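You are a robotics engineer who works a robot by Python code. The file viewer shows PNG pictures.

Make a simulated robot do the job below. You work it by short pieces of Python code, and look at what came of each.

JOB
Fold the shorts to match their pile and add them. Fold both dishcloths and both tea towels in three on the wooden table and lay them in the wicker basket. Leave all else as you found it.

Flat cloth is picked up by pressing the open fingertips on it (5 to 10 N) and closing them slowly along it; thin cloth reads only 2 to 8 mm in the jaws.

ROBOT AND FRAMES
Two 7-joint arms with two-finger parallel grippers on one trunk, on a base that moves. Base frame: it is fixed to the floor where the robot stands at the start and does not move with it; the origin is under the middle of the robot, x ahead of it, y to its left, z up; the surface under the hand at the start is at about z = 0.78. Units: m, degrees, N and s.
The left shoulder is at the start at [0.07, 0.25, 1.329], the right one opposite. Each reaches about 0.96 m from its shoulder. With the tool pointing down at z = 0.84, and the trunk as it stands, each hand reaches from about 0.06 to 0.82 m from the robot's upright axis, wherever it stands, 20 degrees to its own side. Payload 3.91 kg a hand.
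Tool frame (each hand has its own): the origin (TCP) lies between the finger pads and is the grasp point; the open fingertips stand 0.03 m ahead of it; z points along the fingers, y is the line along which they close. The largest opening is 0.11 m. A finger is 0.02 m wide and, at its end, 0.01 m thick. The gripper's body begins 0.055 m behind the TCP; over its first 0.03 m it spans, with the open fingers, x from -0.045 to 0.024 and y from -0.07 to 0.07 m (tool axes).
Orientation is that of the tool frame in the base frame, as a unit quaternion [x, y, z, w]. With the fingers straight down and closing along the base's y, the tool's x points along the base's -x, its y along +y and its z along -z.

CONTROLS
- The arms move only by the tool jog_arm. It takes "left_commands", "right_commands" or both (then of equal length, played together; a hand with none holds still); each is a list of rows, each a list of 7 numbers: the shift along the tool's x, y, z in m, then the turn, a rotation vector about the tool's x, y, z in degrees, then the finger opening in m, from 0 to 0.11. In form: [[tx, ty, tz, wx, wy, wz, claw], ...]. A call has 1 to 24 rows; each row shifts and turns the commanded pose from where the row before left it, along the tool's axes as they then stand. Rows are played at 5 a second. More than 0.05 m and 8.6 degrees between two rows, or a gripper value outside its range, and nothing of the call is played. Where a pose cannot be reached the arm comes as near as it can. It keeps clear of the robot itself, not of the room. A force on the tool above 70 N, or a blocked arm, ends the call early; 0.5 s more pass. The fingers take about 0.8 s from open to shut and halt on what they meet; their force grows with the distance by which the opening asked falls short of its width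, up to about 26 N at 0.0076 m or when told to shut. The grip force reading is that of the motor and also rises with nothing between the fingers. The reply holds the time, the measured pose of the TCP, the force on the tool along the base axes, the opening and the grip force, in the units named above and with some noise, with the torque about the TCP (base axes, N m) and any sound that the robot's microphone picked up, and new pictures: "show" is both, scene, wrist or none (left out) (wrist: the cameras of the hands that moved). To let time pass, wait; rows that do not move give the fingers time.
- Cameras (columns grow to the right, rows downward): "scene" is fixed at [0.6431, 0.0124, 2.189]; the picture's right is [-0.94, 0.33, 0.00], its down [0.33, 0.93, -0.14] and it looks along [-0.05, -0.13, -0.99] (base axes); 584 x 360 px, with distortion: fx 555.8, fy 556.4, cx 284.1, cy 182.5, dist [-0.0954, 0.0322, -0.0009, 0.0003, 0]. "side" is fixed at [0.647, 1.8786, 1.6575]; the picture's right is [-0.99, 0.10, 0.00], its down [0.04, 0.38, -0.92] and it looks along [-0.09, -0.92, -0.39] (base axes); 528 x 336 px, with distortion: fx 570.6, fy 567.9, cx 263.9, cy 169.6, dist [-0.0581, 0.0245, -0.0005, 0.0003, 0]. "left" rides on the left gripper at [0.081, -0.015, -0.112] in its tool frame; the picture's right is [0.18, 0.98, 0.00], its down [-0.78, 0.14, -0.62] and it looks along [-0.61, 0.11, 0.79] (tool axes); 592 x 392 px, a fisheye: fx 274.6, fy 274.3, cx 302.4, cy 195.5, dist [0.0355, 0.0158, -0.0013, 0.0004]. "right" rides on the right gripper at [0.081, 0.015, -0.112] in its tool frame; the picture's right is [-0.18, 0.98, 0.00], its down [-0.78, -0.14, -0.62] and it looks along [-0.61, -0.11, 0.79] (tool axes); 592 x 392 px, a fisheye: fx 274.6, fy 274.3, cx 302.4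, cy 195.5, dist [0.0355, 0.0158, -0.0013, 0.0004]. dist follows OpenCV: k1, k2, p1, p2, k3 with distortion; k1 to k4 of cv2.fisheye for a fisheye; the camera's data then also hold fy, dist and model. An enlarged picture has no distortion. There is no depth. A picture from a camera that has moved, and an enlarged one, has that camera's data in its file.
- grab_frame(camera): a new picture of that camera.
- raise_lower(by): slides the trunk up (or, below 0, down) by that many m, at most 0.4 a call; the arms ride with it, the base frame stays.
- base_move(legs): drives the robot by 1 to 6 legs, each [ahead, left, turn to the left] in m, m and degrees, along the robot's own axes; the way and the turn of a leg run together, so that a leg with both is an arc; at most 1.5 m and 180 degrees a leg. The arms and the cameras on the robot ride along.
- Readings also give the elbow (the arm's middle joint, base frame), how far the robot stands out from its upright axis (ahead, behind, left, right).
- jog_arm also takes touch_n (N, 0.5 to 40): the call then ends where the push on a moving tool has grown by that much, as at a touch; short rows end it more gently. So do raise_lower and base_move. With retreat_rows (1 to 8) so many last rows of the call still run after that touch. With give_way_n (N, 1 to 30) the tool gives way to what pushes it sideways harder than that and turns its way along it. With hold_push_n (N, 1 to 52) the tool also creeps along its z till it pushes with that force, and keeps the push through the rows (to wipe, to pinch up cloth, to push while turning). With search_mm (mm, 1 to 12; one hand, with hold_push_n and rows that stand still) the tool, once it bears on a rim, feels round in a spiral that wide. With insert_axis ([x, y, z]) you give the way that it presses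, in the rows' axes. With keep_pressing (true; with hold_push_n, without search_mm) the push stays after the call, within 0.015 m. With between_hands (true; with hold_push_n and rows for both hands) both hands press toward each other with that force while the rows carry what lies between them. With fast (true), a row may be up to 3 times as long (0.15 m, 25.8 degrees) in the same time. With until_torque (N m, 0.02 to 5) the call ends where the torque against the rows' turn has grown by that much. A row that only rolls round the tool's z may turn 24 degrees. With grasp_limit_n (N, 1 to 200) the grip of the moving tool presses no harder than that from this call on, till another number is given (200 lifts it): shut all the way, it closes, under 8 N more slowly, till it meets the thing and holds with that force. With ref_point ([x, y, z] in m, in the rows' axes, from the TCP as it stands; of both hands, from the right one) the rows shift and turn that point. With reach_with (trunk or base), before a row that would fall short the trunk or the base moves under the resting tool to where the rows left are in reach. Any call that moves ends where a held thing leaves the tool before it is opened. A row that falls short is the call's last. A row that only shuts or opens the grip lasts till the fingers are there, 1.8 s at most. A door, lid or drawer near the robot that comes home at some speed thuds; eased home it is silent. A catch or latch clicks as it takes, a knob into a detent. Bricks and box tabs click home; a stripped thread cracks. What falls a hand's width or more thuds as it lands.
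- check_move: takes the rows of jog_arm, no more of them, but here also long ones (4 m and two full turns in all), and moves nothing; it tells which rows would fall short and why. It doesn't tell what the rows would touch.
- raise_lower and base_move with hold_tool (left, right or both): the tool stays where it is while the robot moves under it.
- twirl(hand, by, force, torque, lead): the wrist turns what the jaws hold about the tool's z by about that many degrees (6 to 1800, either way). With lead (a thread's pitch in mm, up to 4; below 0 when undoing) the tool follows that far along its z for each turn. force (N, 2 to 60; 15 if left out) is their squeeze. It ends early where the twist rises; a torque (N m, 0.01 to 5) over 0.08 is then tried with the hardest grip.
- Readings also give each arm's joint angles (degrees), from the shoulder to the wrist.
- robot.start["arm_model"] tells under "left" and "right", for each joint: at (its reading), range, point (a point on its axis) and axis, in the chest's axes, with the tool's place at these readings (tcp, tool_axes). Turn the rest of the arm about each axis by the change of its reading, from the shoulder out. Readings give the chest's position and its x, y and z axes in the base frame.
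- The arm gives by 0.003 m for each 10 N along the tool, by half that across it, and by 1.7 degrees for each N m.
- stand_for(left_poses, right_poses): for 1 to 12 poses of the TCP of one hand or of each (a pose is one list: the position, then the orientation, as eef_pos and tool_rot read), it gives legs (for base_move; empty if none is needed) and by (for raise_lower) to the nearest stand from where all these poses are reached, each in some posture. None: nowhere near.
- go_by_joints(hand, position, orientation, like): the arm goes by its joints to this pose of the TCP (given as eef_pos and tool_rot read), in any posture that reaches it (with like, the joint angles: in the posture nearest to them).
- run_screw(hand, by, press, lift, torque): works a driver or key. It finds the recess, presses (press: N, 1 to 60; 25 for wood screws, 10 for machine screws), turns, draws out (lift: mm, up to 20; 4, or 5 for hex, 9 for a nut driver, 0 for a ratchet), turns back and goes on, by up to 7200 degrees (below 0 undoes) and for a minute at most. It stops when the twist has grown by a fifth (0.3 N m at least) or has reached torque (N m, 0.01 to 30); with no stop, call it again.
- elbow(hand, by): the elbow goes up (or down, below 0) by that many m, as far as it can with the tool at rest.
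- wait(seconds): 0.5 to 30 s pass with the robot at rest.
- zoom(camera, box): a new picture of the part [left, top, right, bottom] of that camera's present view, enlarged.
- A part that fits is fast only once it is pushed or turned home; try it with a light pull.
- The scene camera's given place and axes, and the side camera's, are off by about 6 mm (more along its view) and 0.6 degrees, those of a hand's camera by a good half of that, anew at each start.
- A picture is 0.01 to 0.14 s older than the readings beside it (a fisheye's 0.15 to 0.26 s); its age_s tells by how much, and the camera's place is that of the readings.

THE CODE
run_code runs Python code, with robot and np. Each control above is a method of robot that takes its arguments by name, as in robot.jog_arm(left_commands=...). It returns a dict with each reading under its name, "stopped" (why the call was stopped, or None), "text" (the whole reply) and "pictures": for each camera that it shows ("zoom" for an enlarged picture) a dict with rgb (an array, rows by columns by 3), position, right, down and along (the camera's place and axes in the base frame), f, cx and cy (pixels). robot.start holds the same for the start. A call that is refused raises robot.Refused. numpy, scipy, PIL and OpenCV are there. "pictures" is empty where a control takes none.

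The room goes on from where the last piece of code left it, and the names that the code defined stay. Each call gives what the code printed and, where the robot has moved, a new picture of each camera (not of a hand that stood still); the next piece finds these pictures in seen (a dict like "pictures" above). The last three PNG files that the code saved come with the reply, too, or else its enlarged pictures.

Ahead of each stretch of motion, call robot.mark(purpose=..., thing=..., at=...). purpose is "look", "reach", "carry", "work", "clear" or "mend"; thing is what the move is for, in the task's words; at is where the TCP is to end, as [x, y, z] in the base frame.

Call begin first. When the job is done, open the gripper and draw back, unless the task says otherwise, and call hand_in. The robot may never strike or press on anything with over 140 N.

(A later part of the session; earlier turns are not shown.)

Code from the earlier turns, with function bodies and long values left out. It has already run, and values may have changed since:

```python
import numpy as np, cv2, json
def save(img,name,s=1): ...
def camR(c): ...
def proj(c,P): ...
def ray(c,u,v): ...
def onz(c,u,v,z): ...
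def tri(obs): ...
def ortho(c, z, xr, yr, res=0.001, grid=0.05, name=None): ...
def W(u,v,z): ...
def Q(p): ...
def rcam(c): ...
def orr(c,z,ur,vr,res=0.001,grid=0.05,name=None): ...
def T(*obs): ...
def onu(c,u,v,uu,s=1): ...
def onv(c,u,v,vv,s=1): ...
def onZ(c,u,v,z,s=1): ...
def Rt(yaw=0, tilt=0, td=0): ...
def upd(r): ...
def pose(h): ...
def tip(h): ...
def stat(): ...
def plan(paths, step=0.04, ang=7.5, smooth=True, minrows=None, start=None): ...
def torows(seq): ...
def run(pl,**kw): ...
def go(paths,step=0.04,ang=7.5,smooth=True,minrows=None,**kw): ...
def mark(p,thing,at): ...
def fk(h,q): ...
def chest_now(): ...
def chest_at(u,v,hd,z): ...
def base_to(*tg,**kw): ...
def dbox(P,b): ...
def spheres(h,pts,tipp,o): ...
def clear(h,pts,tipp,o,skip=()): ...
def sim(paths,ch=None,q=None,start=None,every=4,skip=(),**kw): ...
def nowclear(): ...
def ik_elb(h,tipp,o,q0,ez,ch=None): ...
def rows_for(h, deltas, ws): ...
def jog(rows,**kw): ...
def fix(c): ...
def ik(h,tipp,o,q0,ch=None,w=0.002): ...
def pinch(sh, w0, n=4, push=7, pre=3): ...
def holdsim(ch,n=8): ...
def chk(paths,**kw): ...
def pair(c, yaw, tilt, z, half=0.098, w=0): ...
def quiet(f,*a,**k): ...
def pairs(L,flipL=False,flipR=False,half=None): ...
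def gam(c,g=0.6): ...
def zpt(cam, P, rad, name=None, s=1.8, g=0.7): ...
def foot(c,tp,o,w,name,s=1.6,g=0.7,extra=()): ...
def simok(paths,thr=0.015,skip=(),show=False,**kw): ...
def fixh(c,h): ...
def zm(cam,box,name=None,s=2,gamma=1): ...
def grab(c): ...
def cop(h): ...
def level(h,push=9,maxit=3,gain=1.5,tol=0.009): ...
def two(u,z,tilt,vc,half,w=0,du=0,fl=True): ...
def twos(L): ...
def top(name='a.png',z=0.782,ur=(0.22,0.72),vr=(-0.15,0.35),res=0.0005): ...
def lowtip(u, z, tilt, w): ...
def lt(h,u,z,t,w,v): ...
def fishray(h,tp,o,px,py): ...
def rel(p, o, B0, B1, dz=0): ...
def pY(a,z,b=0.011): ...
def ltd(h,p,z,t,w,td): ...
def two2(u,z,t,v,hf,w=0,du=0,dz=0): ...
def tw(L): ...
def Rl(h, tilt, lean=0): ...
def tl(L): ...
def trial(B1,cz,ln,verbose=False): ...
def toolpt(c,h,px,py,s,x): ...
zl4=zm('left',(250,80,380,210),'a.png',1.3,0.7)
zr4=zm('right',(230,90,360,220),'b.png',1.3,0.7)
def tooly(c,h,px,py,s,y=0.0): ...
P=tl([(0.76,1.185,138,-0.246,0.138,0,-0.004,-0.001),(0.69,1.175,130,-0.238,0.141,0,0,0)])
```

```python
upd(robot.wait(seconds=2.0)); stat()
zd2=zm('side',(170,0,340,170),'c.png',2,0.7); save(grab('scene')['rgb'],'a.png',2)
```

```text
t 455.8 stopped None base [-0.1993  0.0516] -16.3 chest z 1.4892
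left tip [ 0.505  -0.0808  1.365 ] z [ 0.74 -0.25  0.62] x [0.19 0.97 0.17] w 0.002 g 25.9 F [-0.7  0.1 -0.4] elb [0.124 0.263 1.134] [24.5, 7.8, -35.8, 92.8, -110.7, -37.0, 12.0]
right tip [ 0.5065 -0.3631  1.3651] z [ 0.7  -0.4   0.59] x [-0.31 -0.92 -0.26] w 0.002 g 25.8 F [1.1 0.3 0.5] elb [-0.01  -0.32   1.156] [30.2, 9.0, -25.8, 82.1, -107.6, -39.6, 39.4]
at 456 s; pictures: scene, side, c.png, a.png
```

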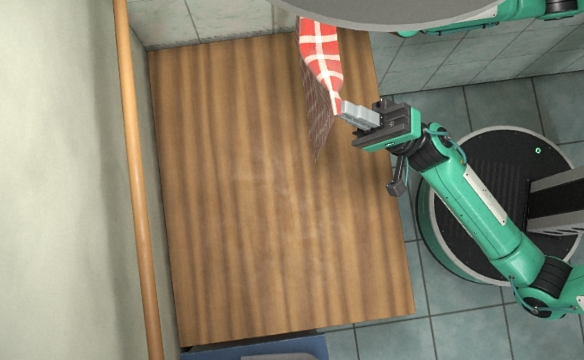

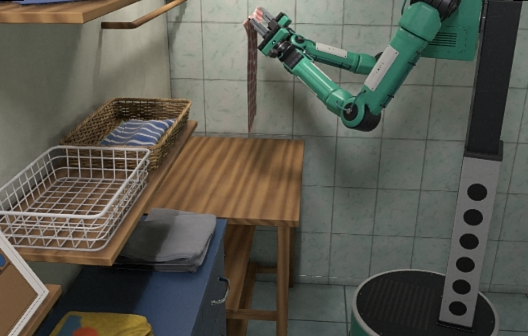

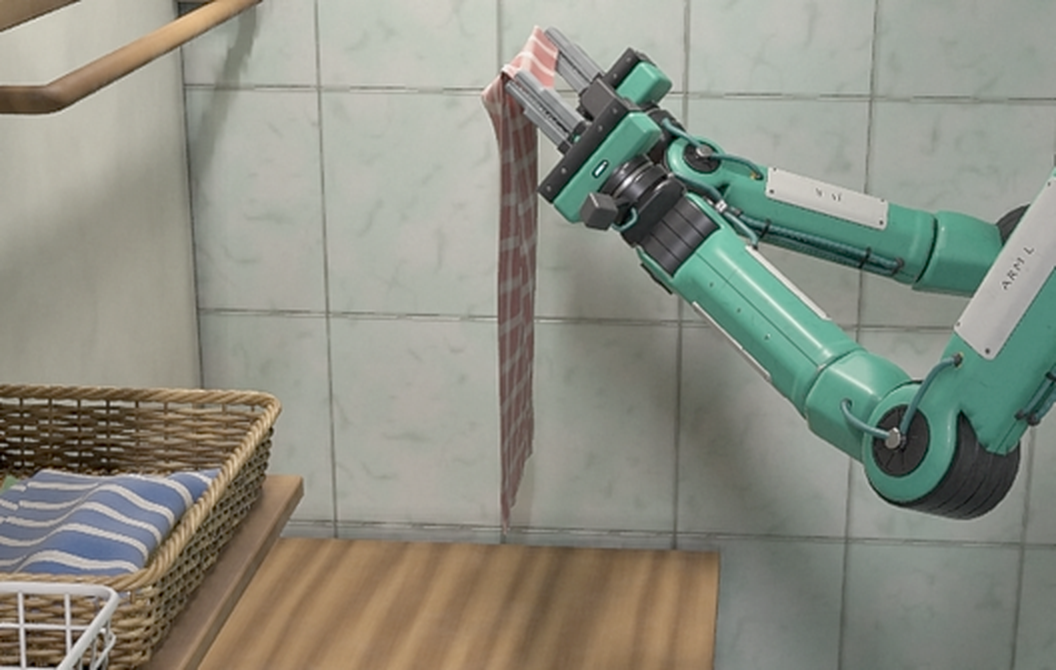

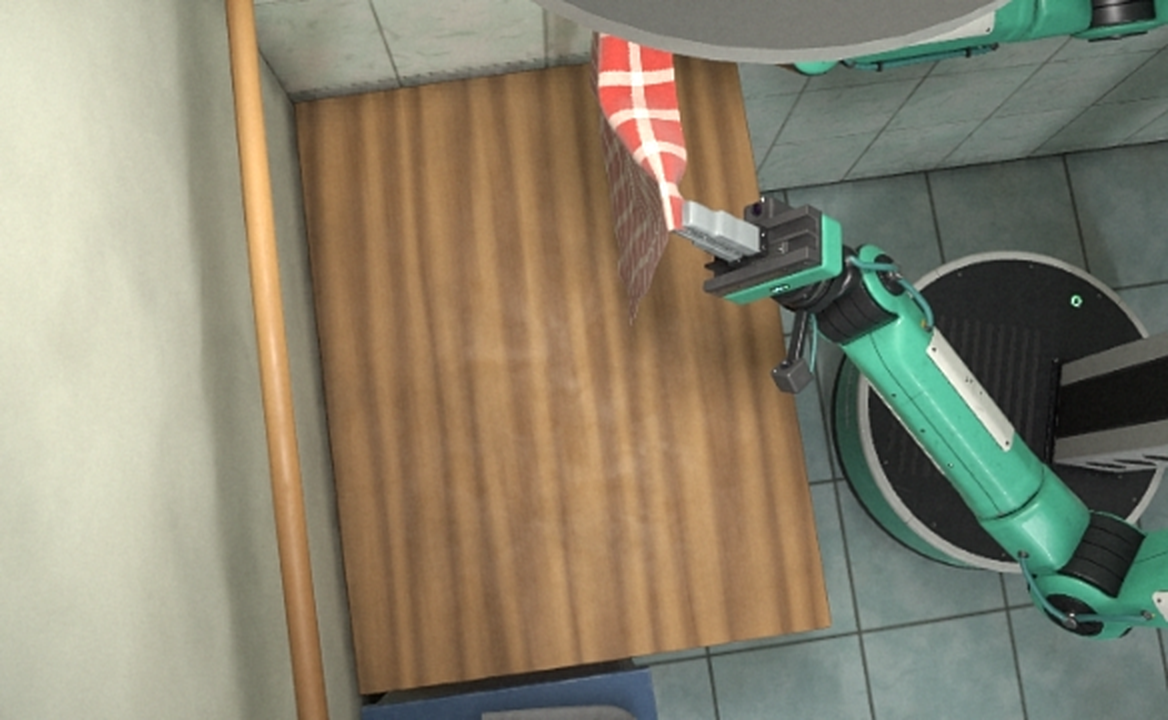

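```python
r=base_to((-0.20,0.14,-8.4)); stat()
vc=0.02; hf=0.143
P=tl([(0.42,1.325,100,vc-0.015,0.142,0,-0.005),(0.30,1.285,72,vc,hf,0),(0.268,1.225,60,vc,hf,0)])
print(simok(P,step=0.025,skip=('towels',),show=True))
```

```text
[[-0.01964272976640193, 0.08626200954429952, 7.899999999999999]] None
t 457.5 stopped None base [-0.198  0.141] -8.2 chest z 1.4892
left tip [0.5151 0.1074 1.3651] z [ 0.77 -0.15  0.63] x [0.06 0.98 0.16] w 0.002 g 26.5 F [-0.6  0.1 -0.1] elb [0.09  0.394 1.134] [24.5, 7.8, -35.8, 92.8, -110.7, -37.0, 12.1]
right tip [ 0.5556 -0.1717  1.3661] z [ 0.75 -0.3   0.59] x [-0.18 -0.95 -0.26] w 0.002 g 25.9 F [0.7 0.4 0.8] elb [ 0.037 -0.202  1.156] [30.2, 9.0, -25.8, 82.1, -107.6, -39.6, 39.3]
l 0 [0.52 0.11 1.37] e0.000 elb [0.09 0.39 1.13] [  25    8  -36   92 -111  -37   13] (0.226, 'baskets', 'cam')
l 3 [0.47 0.13 1.35] e0.000 elb [0.02 0.41 1.11] [ 14   8 -31 109 -77 -28 -19] (0.262, 'baskets', 'body')
l 6 [0.42 0.15 1.32] e0.000 elb [0.02 0.47 1.11] [ 12  17 -36 124 -46 -43 -38] (0.309, 'baskets', 'body')
l 9 [0.35 0.16 1.31] e0.000 elb [-0.    0.48  1.11] [  9  19 -39 135 -33 -61 -46] (0.375, 'baskets', 'body')
l 12 [0.3  0.16 1.28] e0.000 elb [-0.02  0.47  1.1 ] [  6  16 -41 143 -26 -77 -51] (0.41, 'upshelf', 'body')
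l 15 [0.27 0.16 1.23] e0.000 elb [-0.06  0.47  1.1 ] [  0  16 -41 143 -22 -81 -50] (0.425, 'baskets', 'body')
left worst (0.226, 'baskets', 'cam', 0)
r 0 [ 0.56 -0.17  1.37] e0.000 elb [ 0.04 -0.2   1.16] [  31    9  -26   81 -108  -40   40] (0.198, 'swall', 'elbow')
r 3 [ 0.49 -0.15  1.35] e0.000 elb [-0.03 -0.15  1.11] [ 18   3 -19 101 -82 -33  -3] (0.249, 'swall', 'elbow')
r 6 [ 0.42 -0.14  1.32] e0.000 elb [-0.07 -0.15  1.1 ] [ 11   4 -24 115 -59 -47 -34] (0.247, 'swall', 'elbow')
r 9 [ 0.36 -0.13  1.31] e0.000 elb [-0.11 -0.16  1.1 ] [  6   6 -27 129 -47 -63 -52] (0.242, 'swall', 'elbow')
r 12 [ 0.3  -0.12  1.28] e0.000 elb [-0.13 -0.15  1.09] [  3   5 -28 137 -41 -78 -64] (0.25, 'swall', 'elbow')
r 15 [ 0.27 -0.12  1.23] e0.000 elb [-0.17 -0.15  1.09] [ -2   6 -28 137 -38 -84 -68] (0.251, 'swall', 'elbow')
right worst (0.198, 'swall', 'elbow', 0)

True
at 458 s; pictures: scene, right, left, side
```

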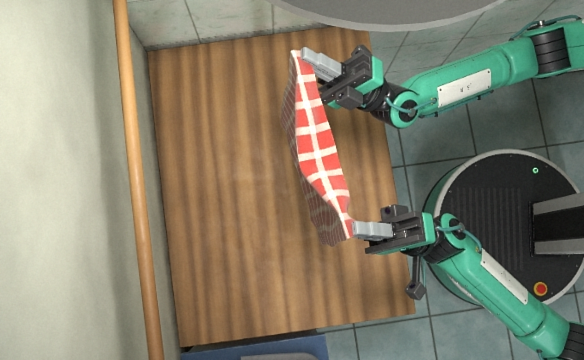

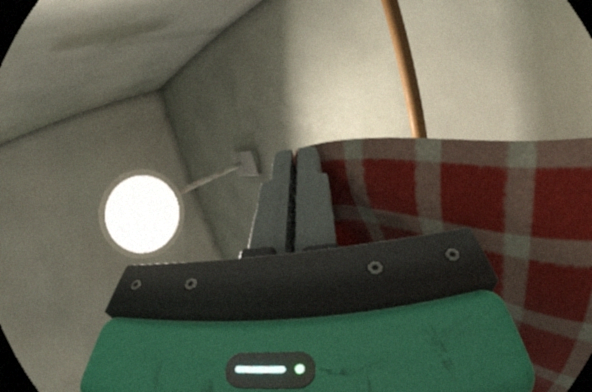

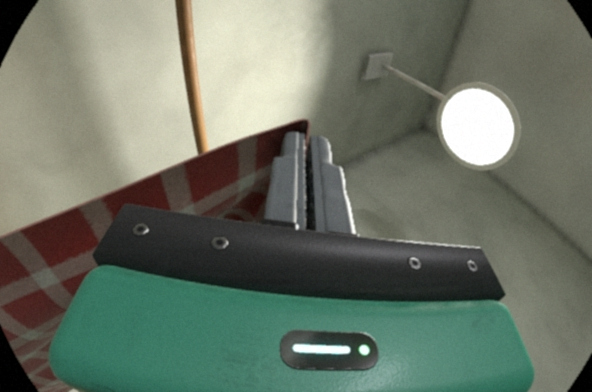

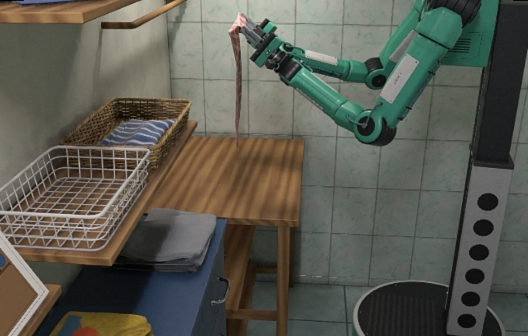

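```python
go(P,step=0.025); stat()
zs=zpt('scene',(0.27,0.02,0.95),0.24,'a.png',2,0.7)
zd=zpt('side',(0.28,0.03,1.0),0.30,'b.png',2,0.7)
```

```text
t 464.6 stopped None base [-0.198   0.1405] -8.2 chest z 1.489
left tip [0.2685 0.162  1.2249] z [ 0.84 -0.25 -0.48] x [ 0.22  0.97 -0.13] w 0.002 g 26.0 F [-1.2 -0.6 -0.2] elb [-0.093  0.441  1.094] [-3.6, 10.9, -37.1, 142.9, -22.4, -78.9, -56.0]
right tip [ 0.269  -0.1249  1.2244] z [ 0.79 -0.4  -0.46] x [-0.35 -0.91  0.2 ] w 0.002 g 26.0 F [ 1.2  0.1 -0.1] elb [-0.184 -0.106  1.089] [-5.2, 0.0, -24.7, 137.5, -39.5, -79.5, -73.4]
at 465 s; pictures: scene, right, left, side, a.png, b.png
```

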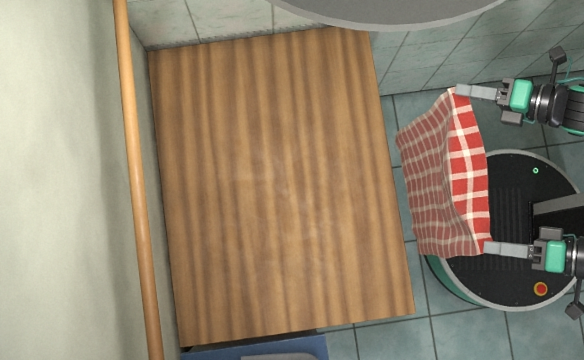

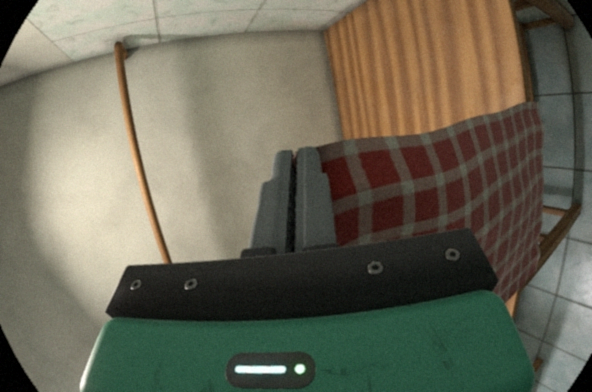

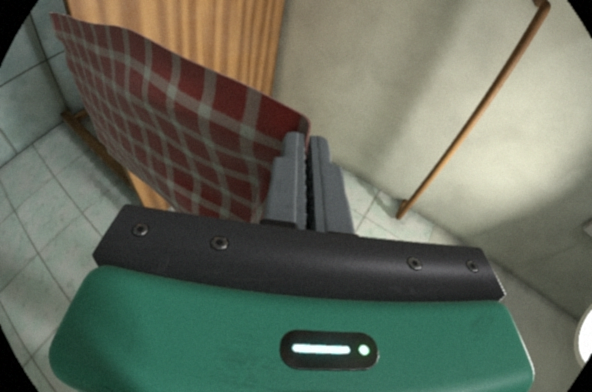

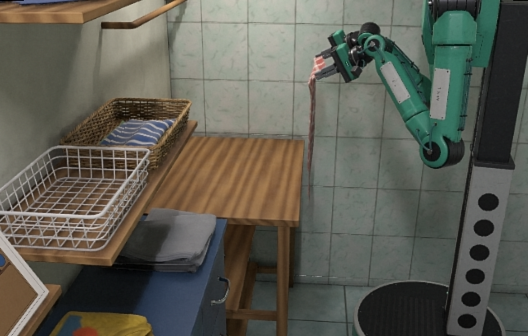

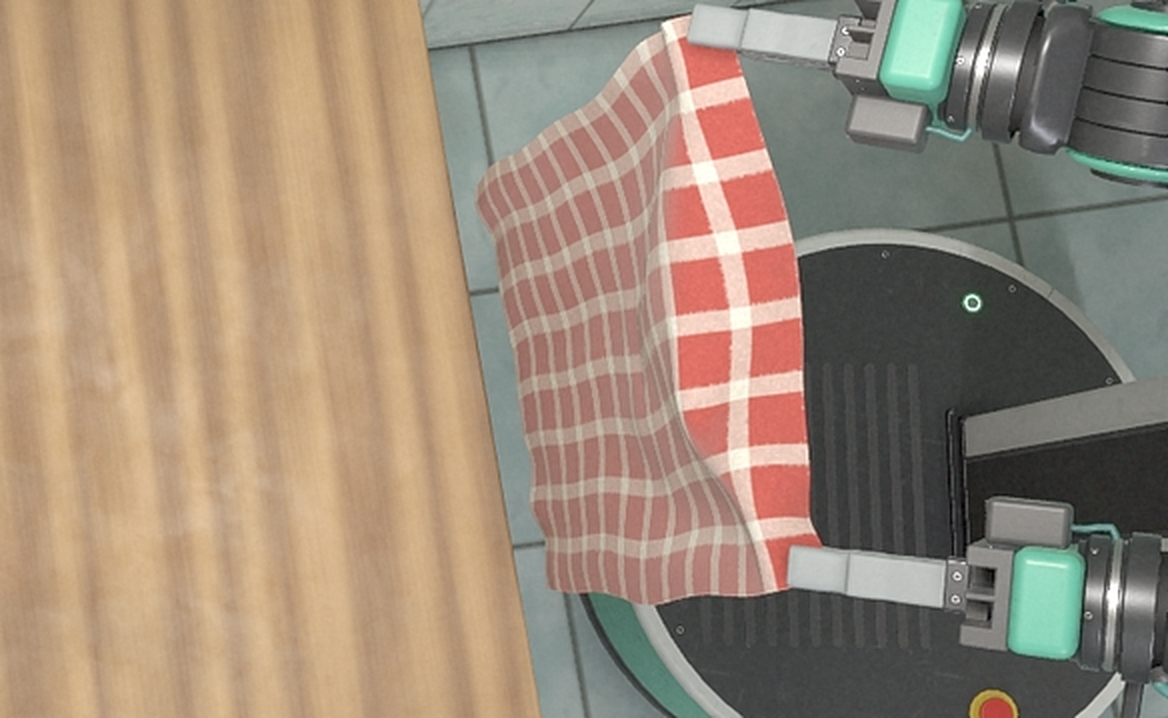

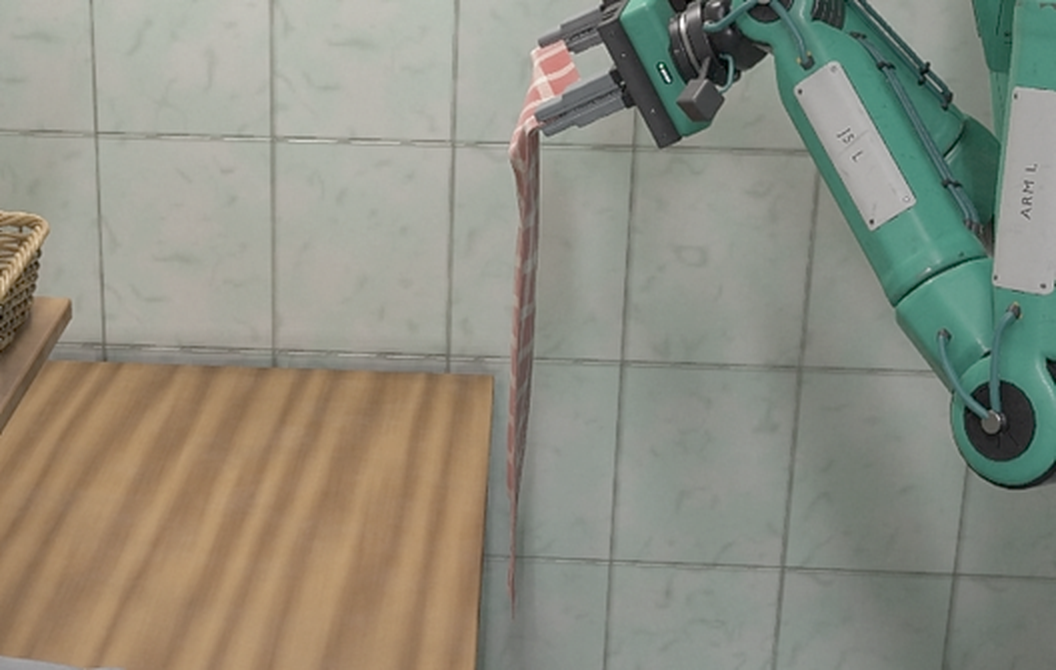

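```python
bl=T((zs,550,590,2),(zd,513,615,2)); print('bottom left',bl,'BR',onZ(zs,476/2,188/2,bl[0][2]))
if abs(bl[0][2]-0.791)<0.015:
    mark('carry','red checked tea towel',(0.655,vc,0.92))
    upd(robot.raise_lower(by=-0.18)); 
    hf=0.146
    P=tl([(0.42,1.025,58,vc,0.1445,0,0.001),(0.55,0.97,54,vc,hf,0,0.001),(0.655,0.919,49,vc,hf,0,0.001)])
    if simok(P,step=0.025,skip=('towels',)):
        go(P,step=0.025); stat()
        zs=top('a.png',0.782,(0.22,0.78),(-0.22,0.30),0.0006)
        z2=zpt('side',(0.32,0.02,0.76),0.115,'b.png',2,0.6)
```

```text
bottom left (array([0.2863, 0.1673, 0.7873]), array([0.0023, 0.0023])) BR [ 0.2915 -0.1378  0.7873]
left worst (0.108, 'shelf', 'wrist', 18) | right worst (0.127, 'table', 'body', 18)
t 473.5 stopped None base [-0.198   0.1405] -8.2 chest z 1.3095
left tip [0.6565 0.1639 0.9179] z [ 0.73 -0.26 -0.63] x [ 0.2   0.96 -0.17] w 0.002 g 25.5 F [-0.9 -0.9 -0.1] elb [0.164 0.387 1.004] [37.1, 7.9, -23.7, 69.8, 12.5, -51.5, -66.9]
right tip [ 0.6548 -0.1278  0.917 ] z [ 0.69 -0.42 -0.59] x [-0.31 -0.91  0.27] w 0.002 g 26.1 F [0.8 0.1 0.1] elb [ 0.133 -0.094  1.045] [45.1, -8.9, -15.7, 48.6, -34.4, -55.0, -57.9]
at 474 s; pictures: scene, right, left, side, a.png, b.png
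```

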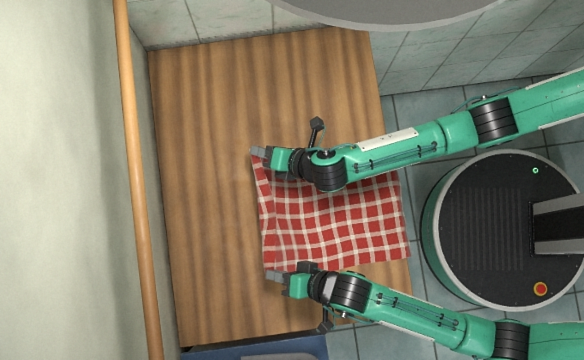

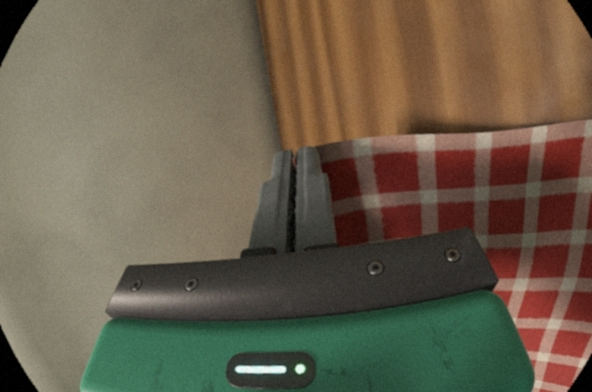

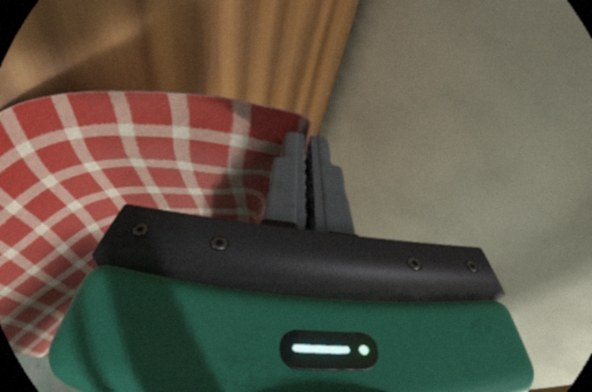

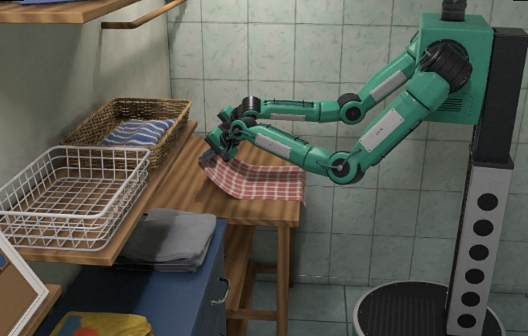

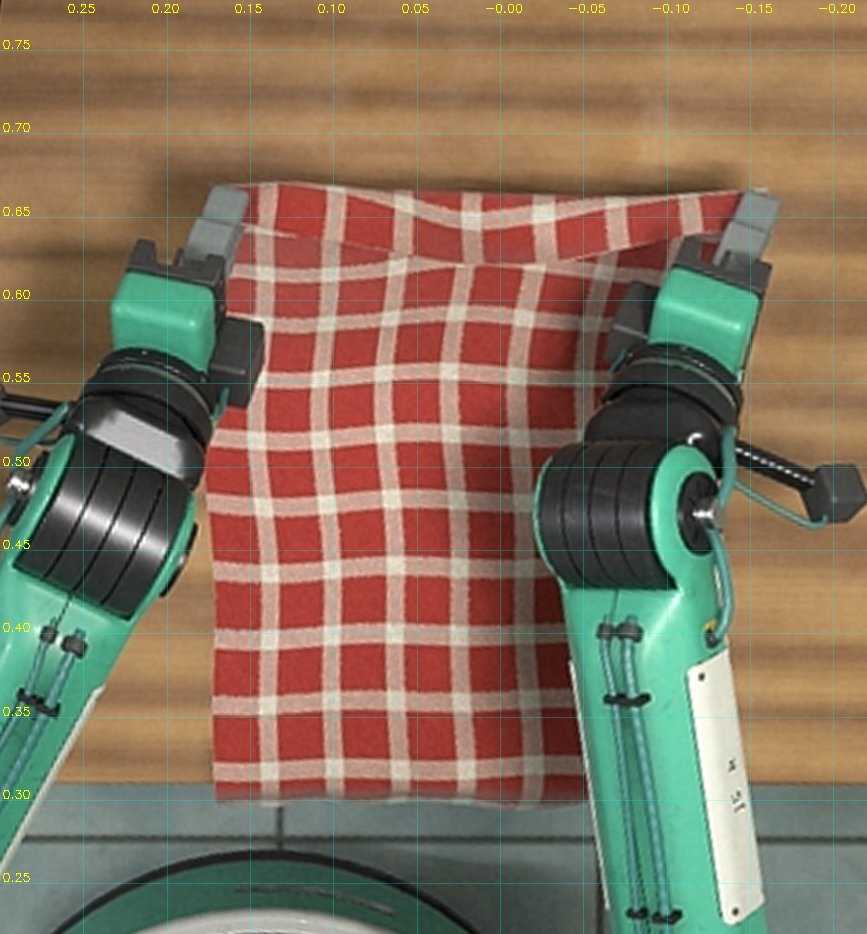

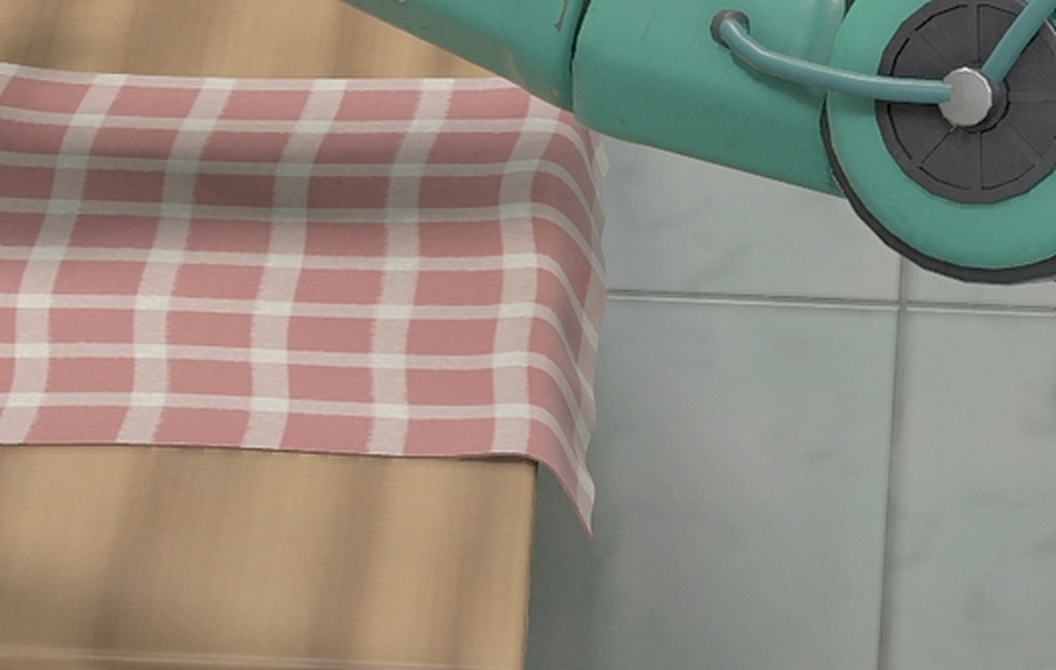

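```python
hf=0.1475; vc=0.0175
P0=tl([(0.6625,0.918,48,vc,hf,0,0.0005)])
go(P0,step=0.005)
P=tl([(0.604,0.907,47,vc,hf,0,0),(0.535,0.852,45,vc,hf,0,-0.001),(0.470,0.797,44,vc,hf,0,-0.0015)])
if simok(P,step=0.018,skip=('table','towels')):
    mark('work','red checked tea towel',(0.47,vc,0.797)); go(P,step=0.018); stat()
    zs=top('a.png',0.782,(0.22,0.72),(-0.22,0.30),0.0006)
    z2=zpt('side',(0.46,0.02,0.80),0.15,'b.png',2,0.6)
```

```text
left worst (0.102, 'shelf', 'wrist', 0) | right worst (0.243, 'wall', 'body', 0)
t 479.2 stopped None base [-0.198   0.1405] -8.2 chest z 1.3088
left tip [0.4672 0.1662 0.7974] z [ 0.67 -0.26 -0.7 ] x [ 0.18  0.97 -0.18] w 0.002 g 26.2 F [-0.9 -0.9  0.1] elb [0.007 0.425 0.925] [11.0, 10.2, -25.3, 91.8, 2.3, -52.7, -59.2]
right tip [ 0.4708 -0.1306  0.7974] z [ 0.64 -0.41 -0.65] x [-0.28 -0.91  0.3 ] w 0.002 g 25.3 F [ 0.9 -0.   0.2] elb [-0.037 -0.102  0.931] [15.7, -4.1, -17.5, 78.9, -35.1, -60.0, -62.2]
at 479 s; pictures: scene, right, left, side, a.png, b.png
```

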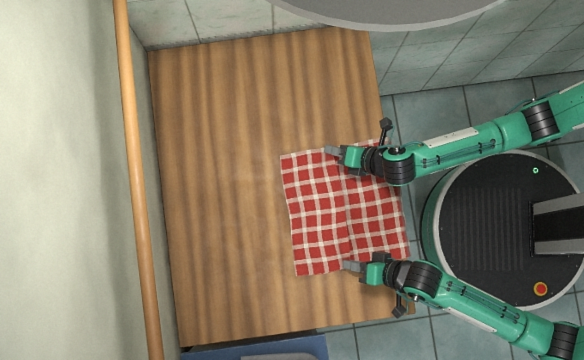

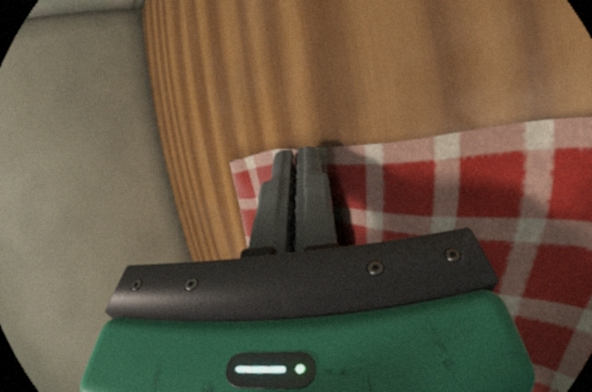

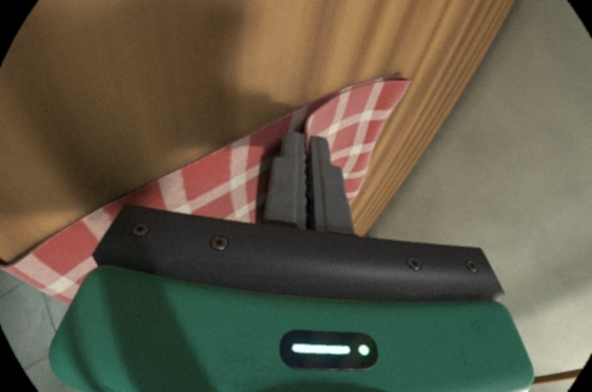

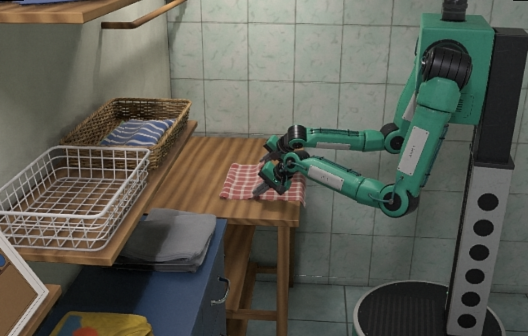

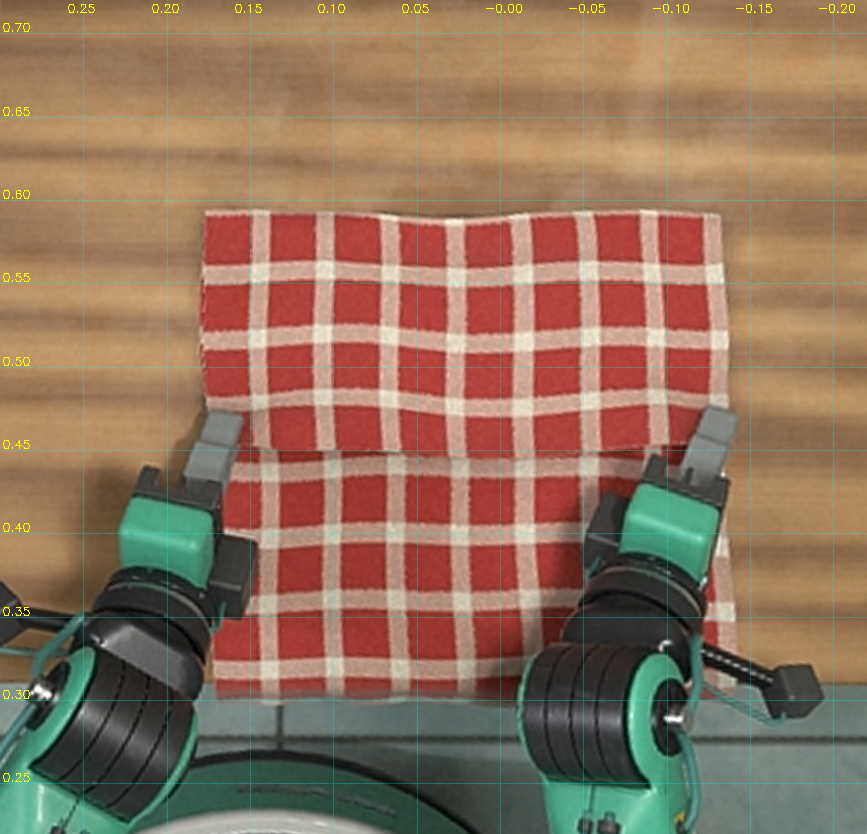

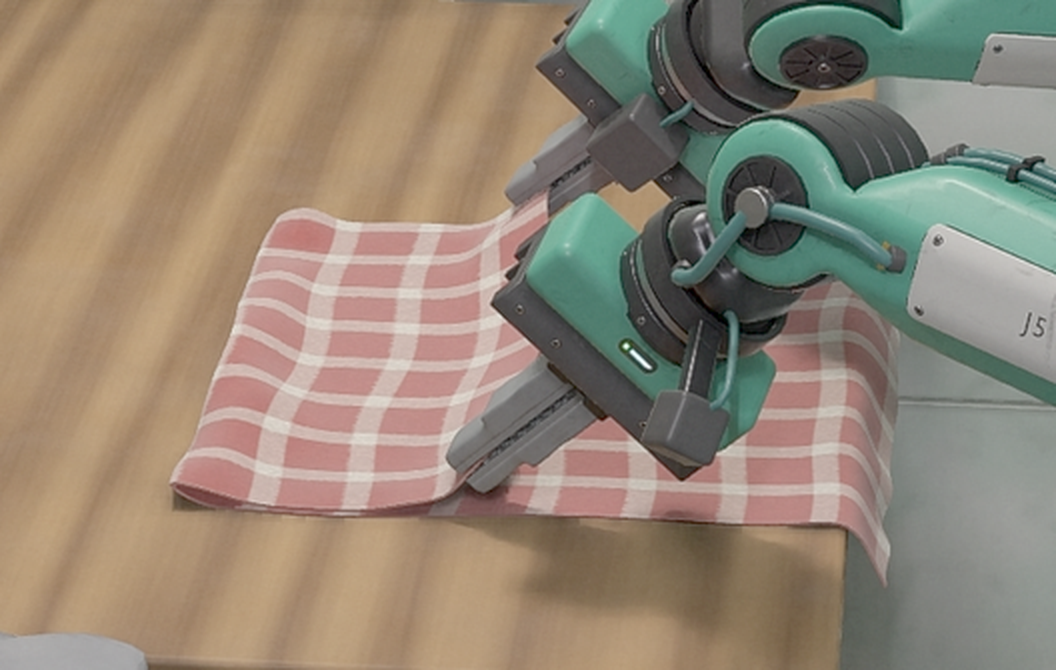

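```python
P1=tl([(0.4655,0.7965,44,0.016,0.1465,0,-0.0015),(0.4685,0.801,44,0.016,0.1465,0.016,-0.0015),(0.4685,0.801,44,0.016,0.1465,0.016,-0.0015)])
vc=0.016; hs=0.1475
A=tl([(0.43,0.81,46,0.019,0.1465,0.02)]); B=twos([(0.295,0.822,68,vc,hs,0.045),(0.266,0.79,88,vc,hs,0.06),(0.270,0.761,100,vc,hs,0.06)])
P2={h:A[h]+B[h] for h in A}
go(P1,minrows=[1,2,1])
if simok(P2,skip=('table','towels'),step=[0.015,0.035,0.02,0.02]):
    mark('reach','red checked tea towel',(0.27,vc,0.761)); go(P2,step=[0.015,0.035,0.02,0.02]); stat()
    zs=top('a.png',0.782,(0.22,0.72),(-0.22,0.30),0.0006)
    z2=zpt('side',(0.32,0.02,0.76),0.115,'b.png',2,0.6)
```

```text
left worst (0.176, 'cab', 'cam', 0) | right worst (0.187, 'swall', 'elbow', 8)
t 484.1 stopped None base [-0.198   0.1405] -8.2 chest z 1.3095
left tip [0.2714 0.1644 0.7612] z [ 0.98 -0.01  0.18] x [ 0.01  1.   -0.01] w 0.0599 g 0.0 F [-1.3 -0.7  0.1] elb [-0.152  0.408  0.915] [-11.1, 4.9, -39.0, 73.6, -125.4, -60.9, 40.6]
right tip [ 0.2712 -0.1326  0.7596] z [0.98 0.   0.18] x [ 0. -1.  0.] w 0.0596 g 0.1 F [1.3 0.2 0.7] elb [-0.247 -0.054  0.923] [-15.8, -7.7, 7.8, 76.9, -28.5, 42.6, -70.2]
at 484 s; pictures: scene, right, left, side, a.png, b.png
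```

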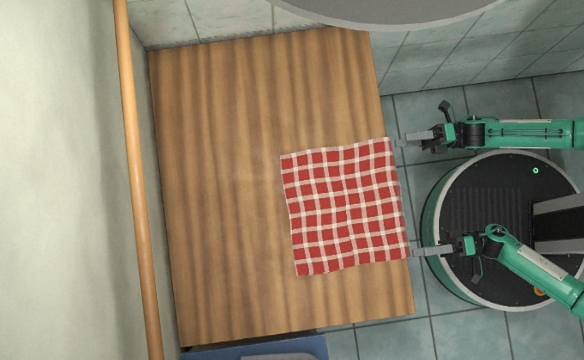

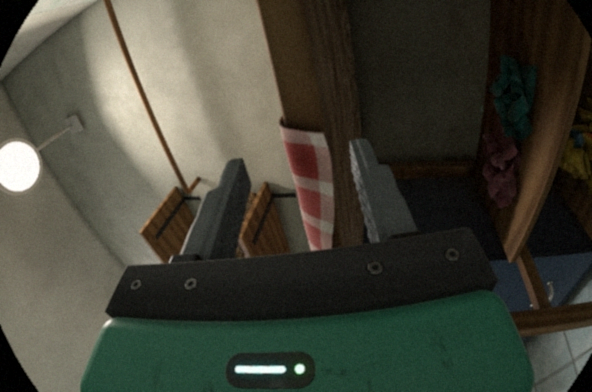

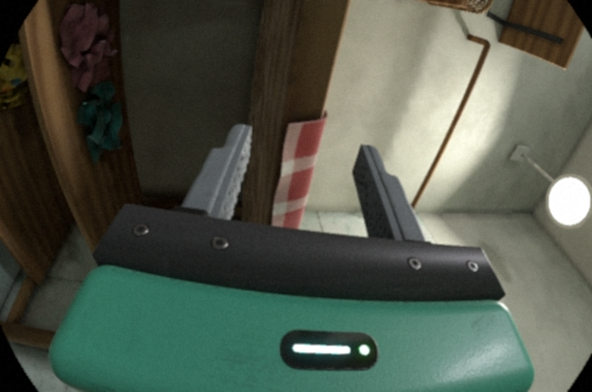

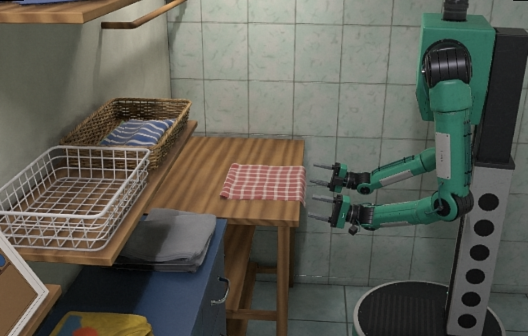

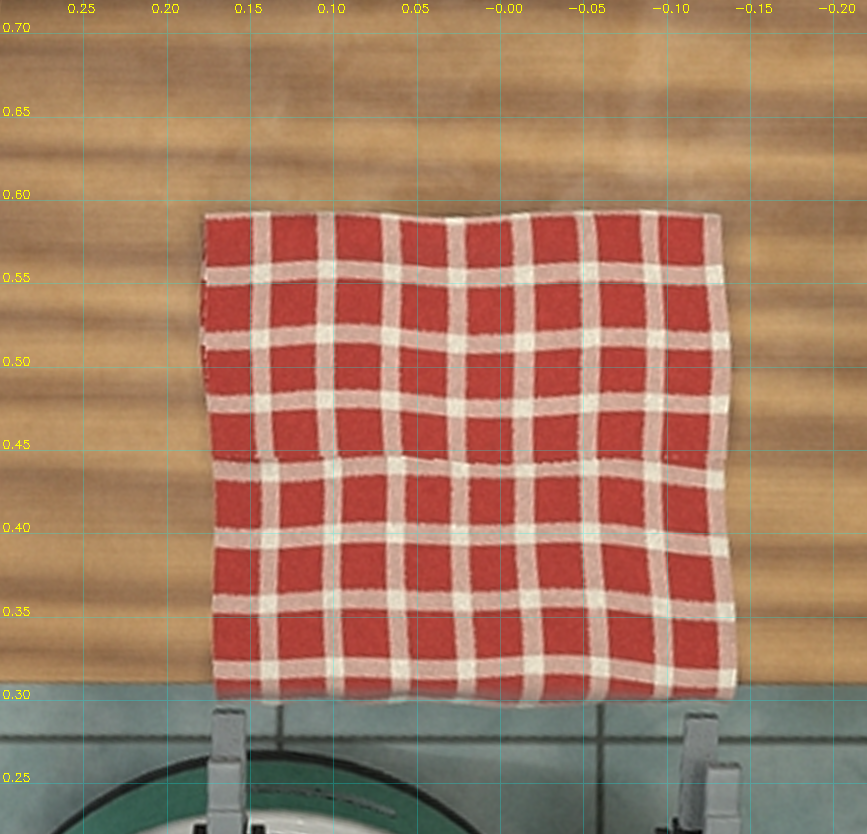

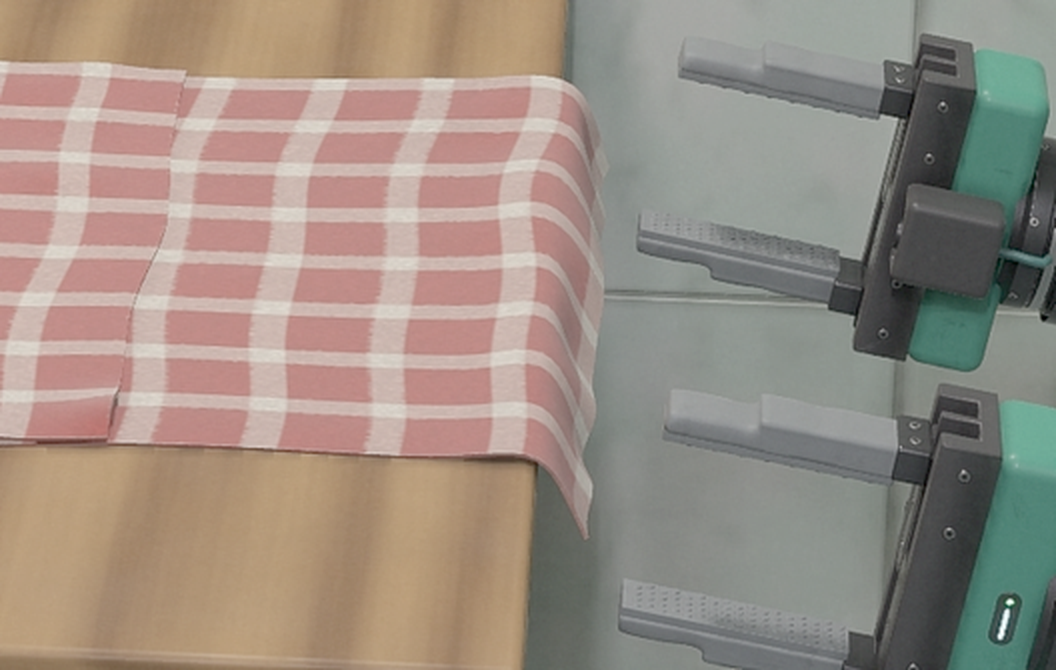

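```python
L=[(0.300,0.738,100,.06),(0.3005,0.749,100,.06),(0.297,0.757,100,.06),(0.293,0.765,100,.056),(0.290,0.772,100,.05),(0.289,0.779,98,.038),(0.290,0.783,95,.02),(0.291,0.785,95,0)]
P={'left':[lt('left',u,z,t,w,0.163) for u,z,t,w in L],'right':[lt('right',u,z-0.001,t,w,-0.1315) for u,z,t,w in L]}
print(chk(P,step=0.012))
mark('reach','red checked tea towel',(0.291,vc,0.785)); go(P,step=0.012,minrows=[2,1,1,1,1,1,1,2])
jog({h:[[0,0,0,0,0,0,0]] for h in ('left','right')}); stat()
zs=top('a.png',0.782,(0.22,0.62),(-0.22,0.30),0.0006)
z2=zpt('side',(0.32,0.02,0.78),0.115,'c.png',2,0.6)
```

```text
every row is in reach
t 488.4 stopped None base [-0.198   0.1405] -8.2 chest z 1.3092
left tip [0.2902 0.1633 0.7849] z [1.   0.   0.08] x [-0.  1.  0.] w 0.0017 g 26.0 F [-1.2 -0.7  0.1] elb [-0.17   0.403  0.917] [-13.7, 3.7, -34.6, 82.6, -119.9, -50.8, 31.5]
right tip [ 0.2895 -0.1313  0.785 ] z [1.   0.   0.09] x [ 0. -1. -0.] w 0.0018 g 25.5 F [1.6 0.2 0.4] elb [-0.258 -0.06   0.924] [-17.2, -6.4, 4.4, 85.5, -30.9, 30.1, -66.0]
at 488 s; pictures: scene, right, left, side, a.png, c.png
```

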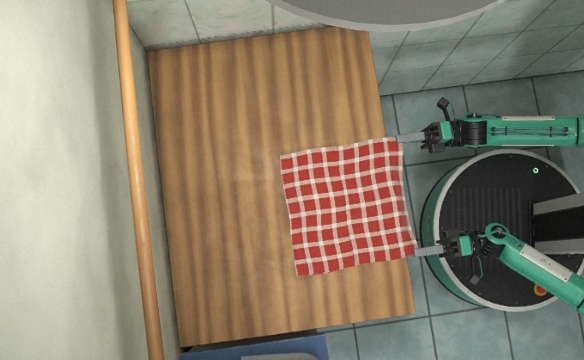

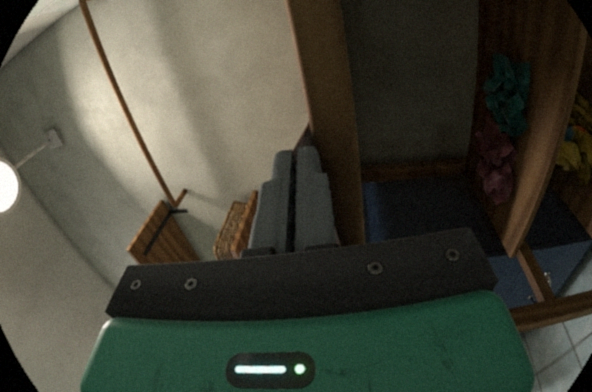

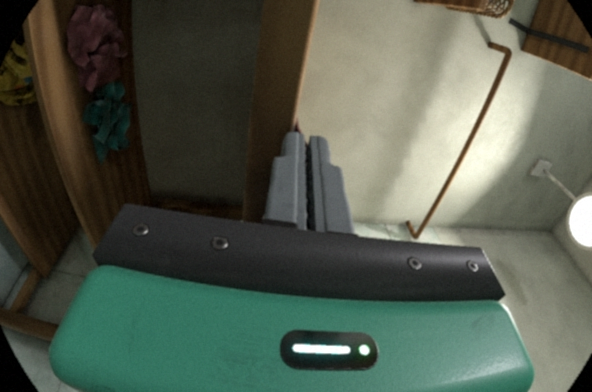

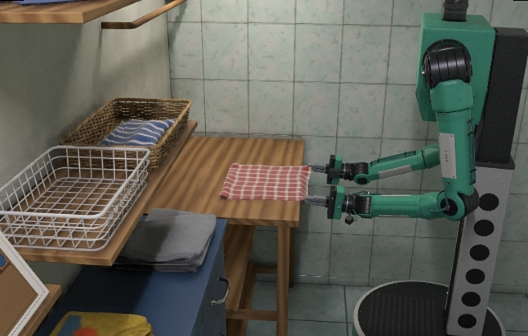

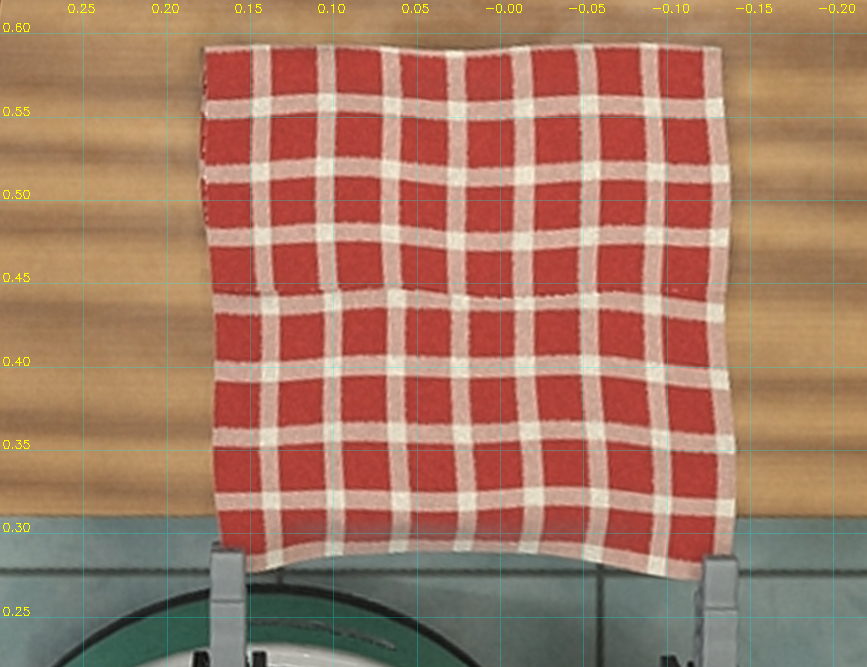

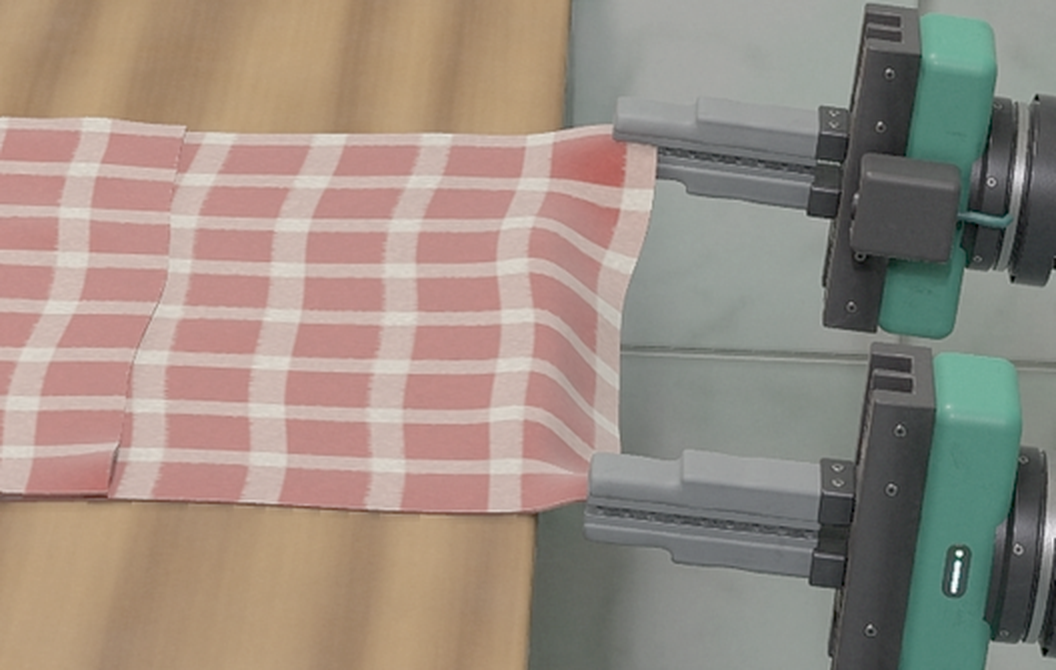

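```python
vc=0.016; hs=0.1473
P=twos([(0.26,0.789,90,vc,hs,0,0.0003),(0.139,0.798,82,vc+0.001,hs,0,0.0003)])
if simok(P,skip=('table','towels'),step=0.02):
    mark('work','red checked tea towel',(0.139,vc,0.798)); go(P,step=0.02); stat()
    zs=top('a.png',0.782,(0.1,0.55),(-0.22,0.30),0.0006)
    z2=zpt('side',(0.30,0.02,0.79),0.15,'b.png',2,0.6)
```

```text
left worst (0.356, 'handles', 'body', 0) | right worst (0.224, 'swall', 'cam', 0)
t 491.3 stopped None base [-0.198   0.1405] -8.2 chest z 1.3094
left tip [0.1388 0.1646 0.7974] z [ 0.99 -0.   -0.13] x [-0.  1. -0.] w 0.0017 g 26.2 F [-1.2 -0.8  0. ] elb [-0.303  0.423  0.971] [-34.5, 3.8, -36.7, 99.7, -116.2, -48.1, 20.1]
right tip [ 0.1391 -0.1298  0.7983] z [ 0.99 -0.   -0.14] x [-0. -1.  0.] w 0.0018 g 25.9 F [1.3 0.2 0.4] elb [-0.406 -0.074  0.992] [-40.3, -1.2, 0.7, 107.3, -32.7, 17.6, -60.4]
at 491 s; pictures: scene, right, left, side, a.png, b.png
```

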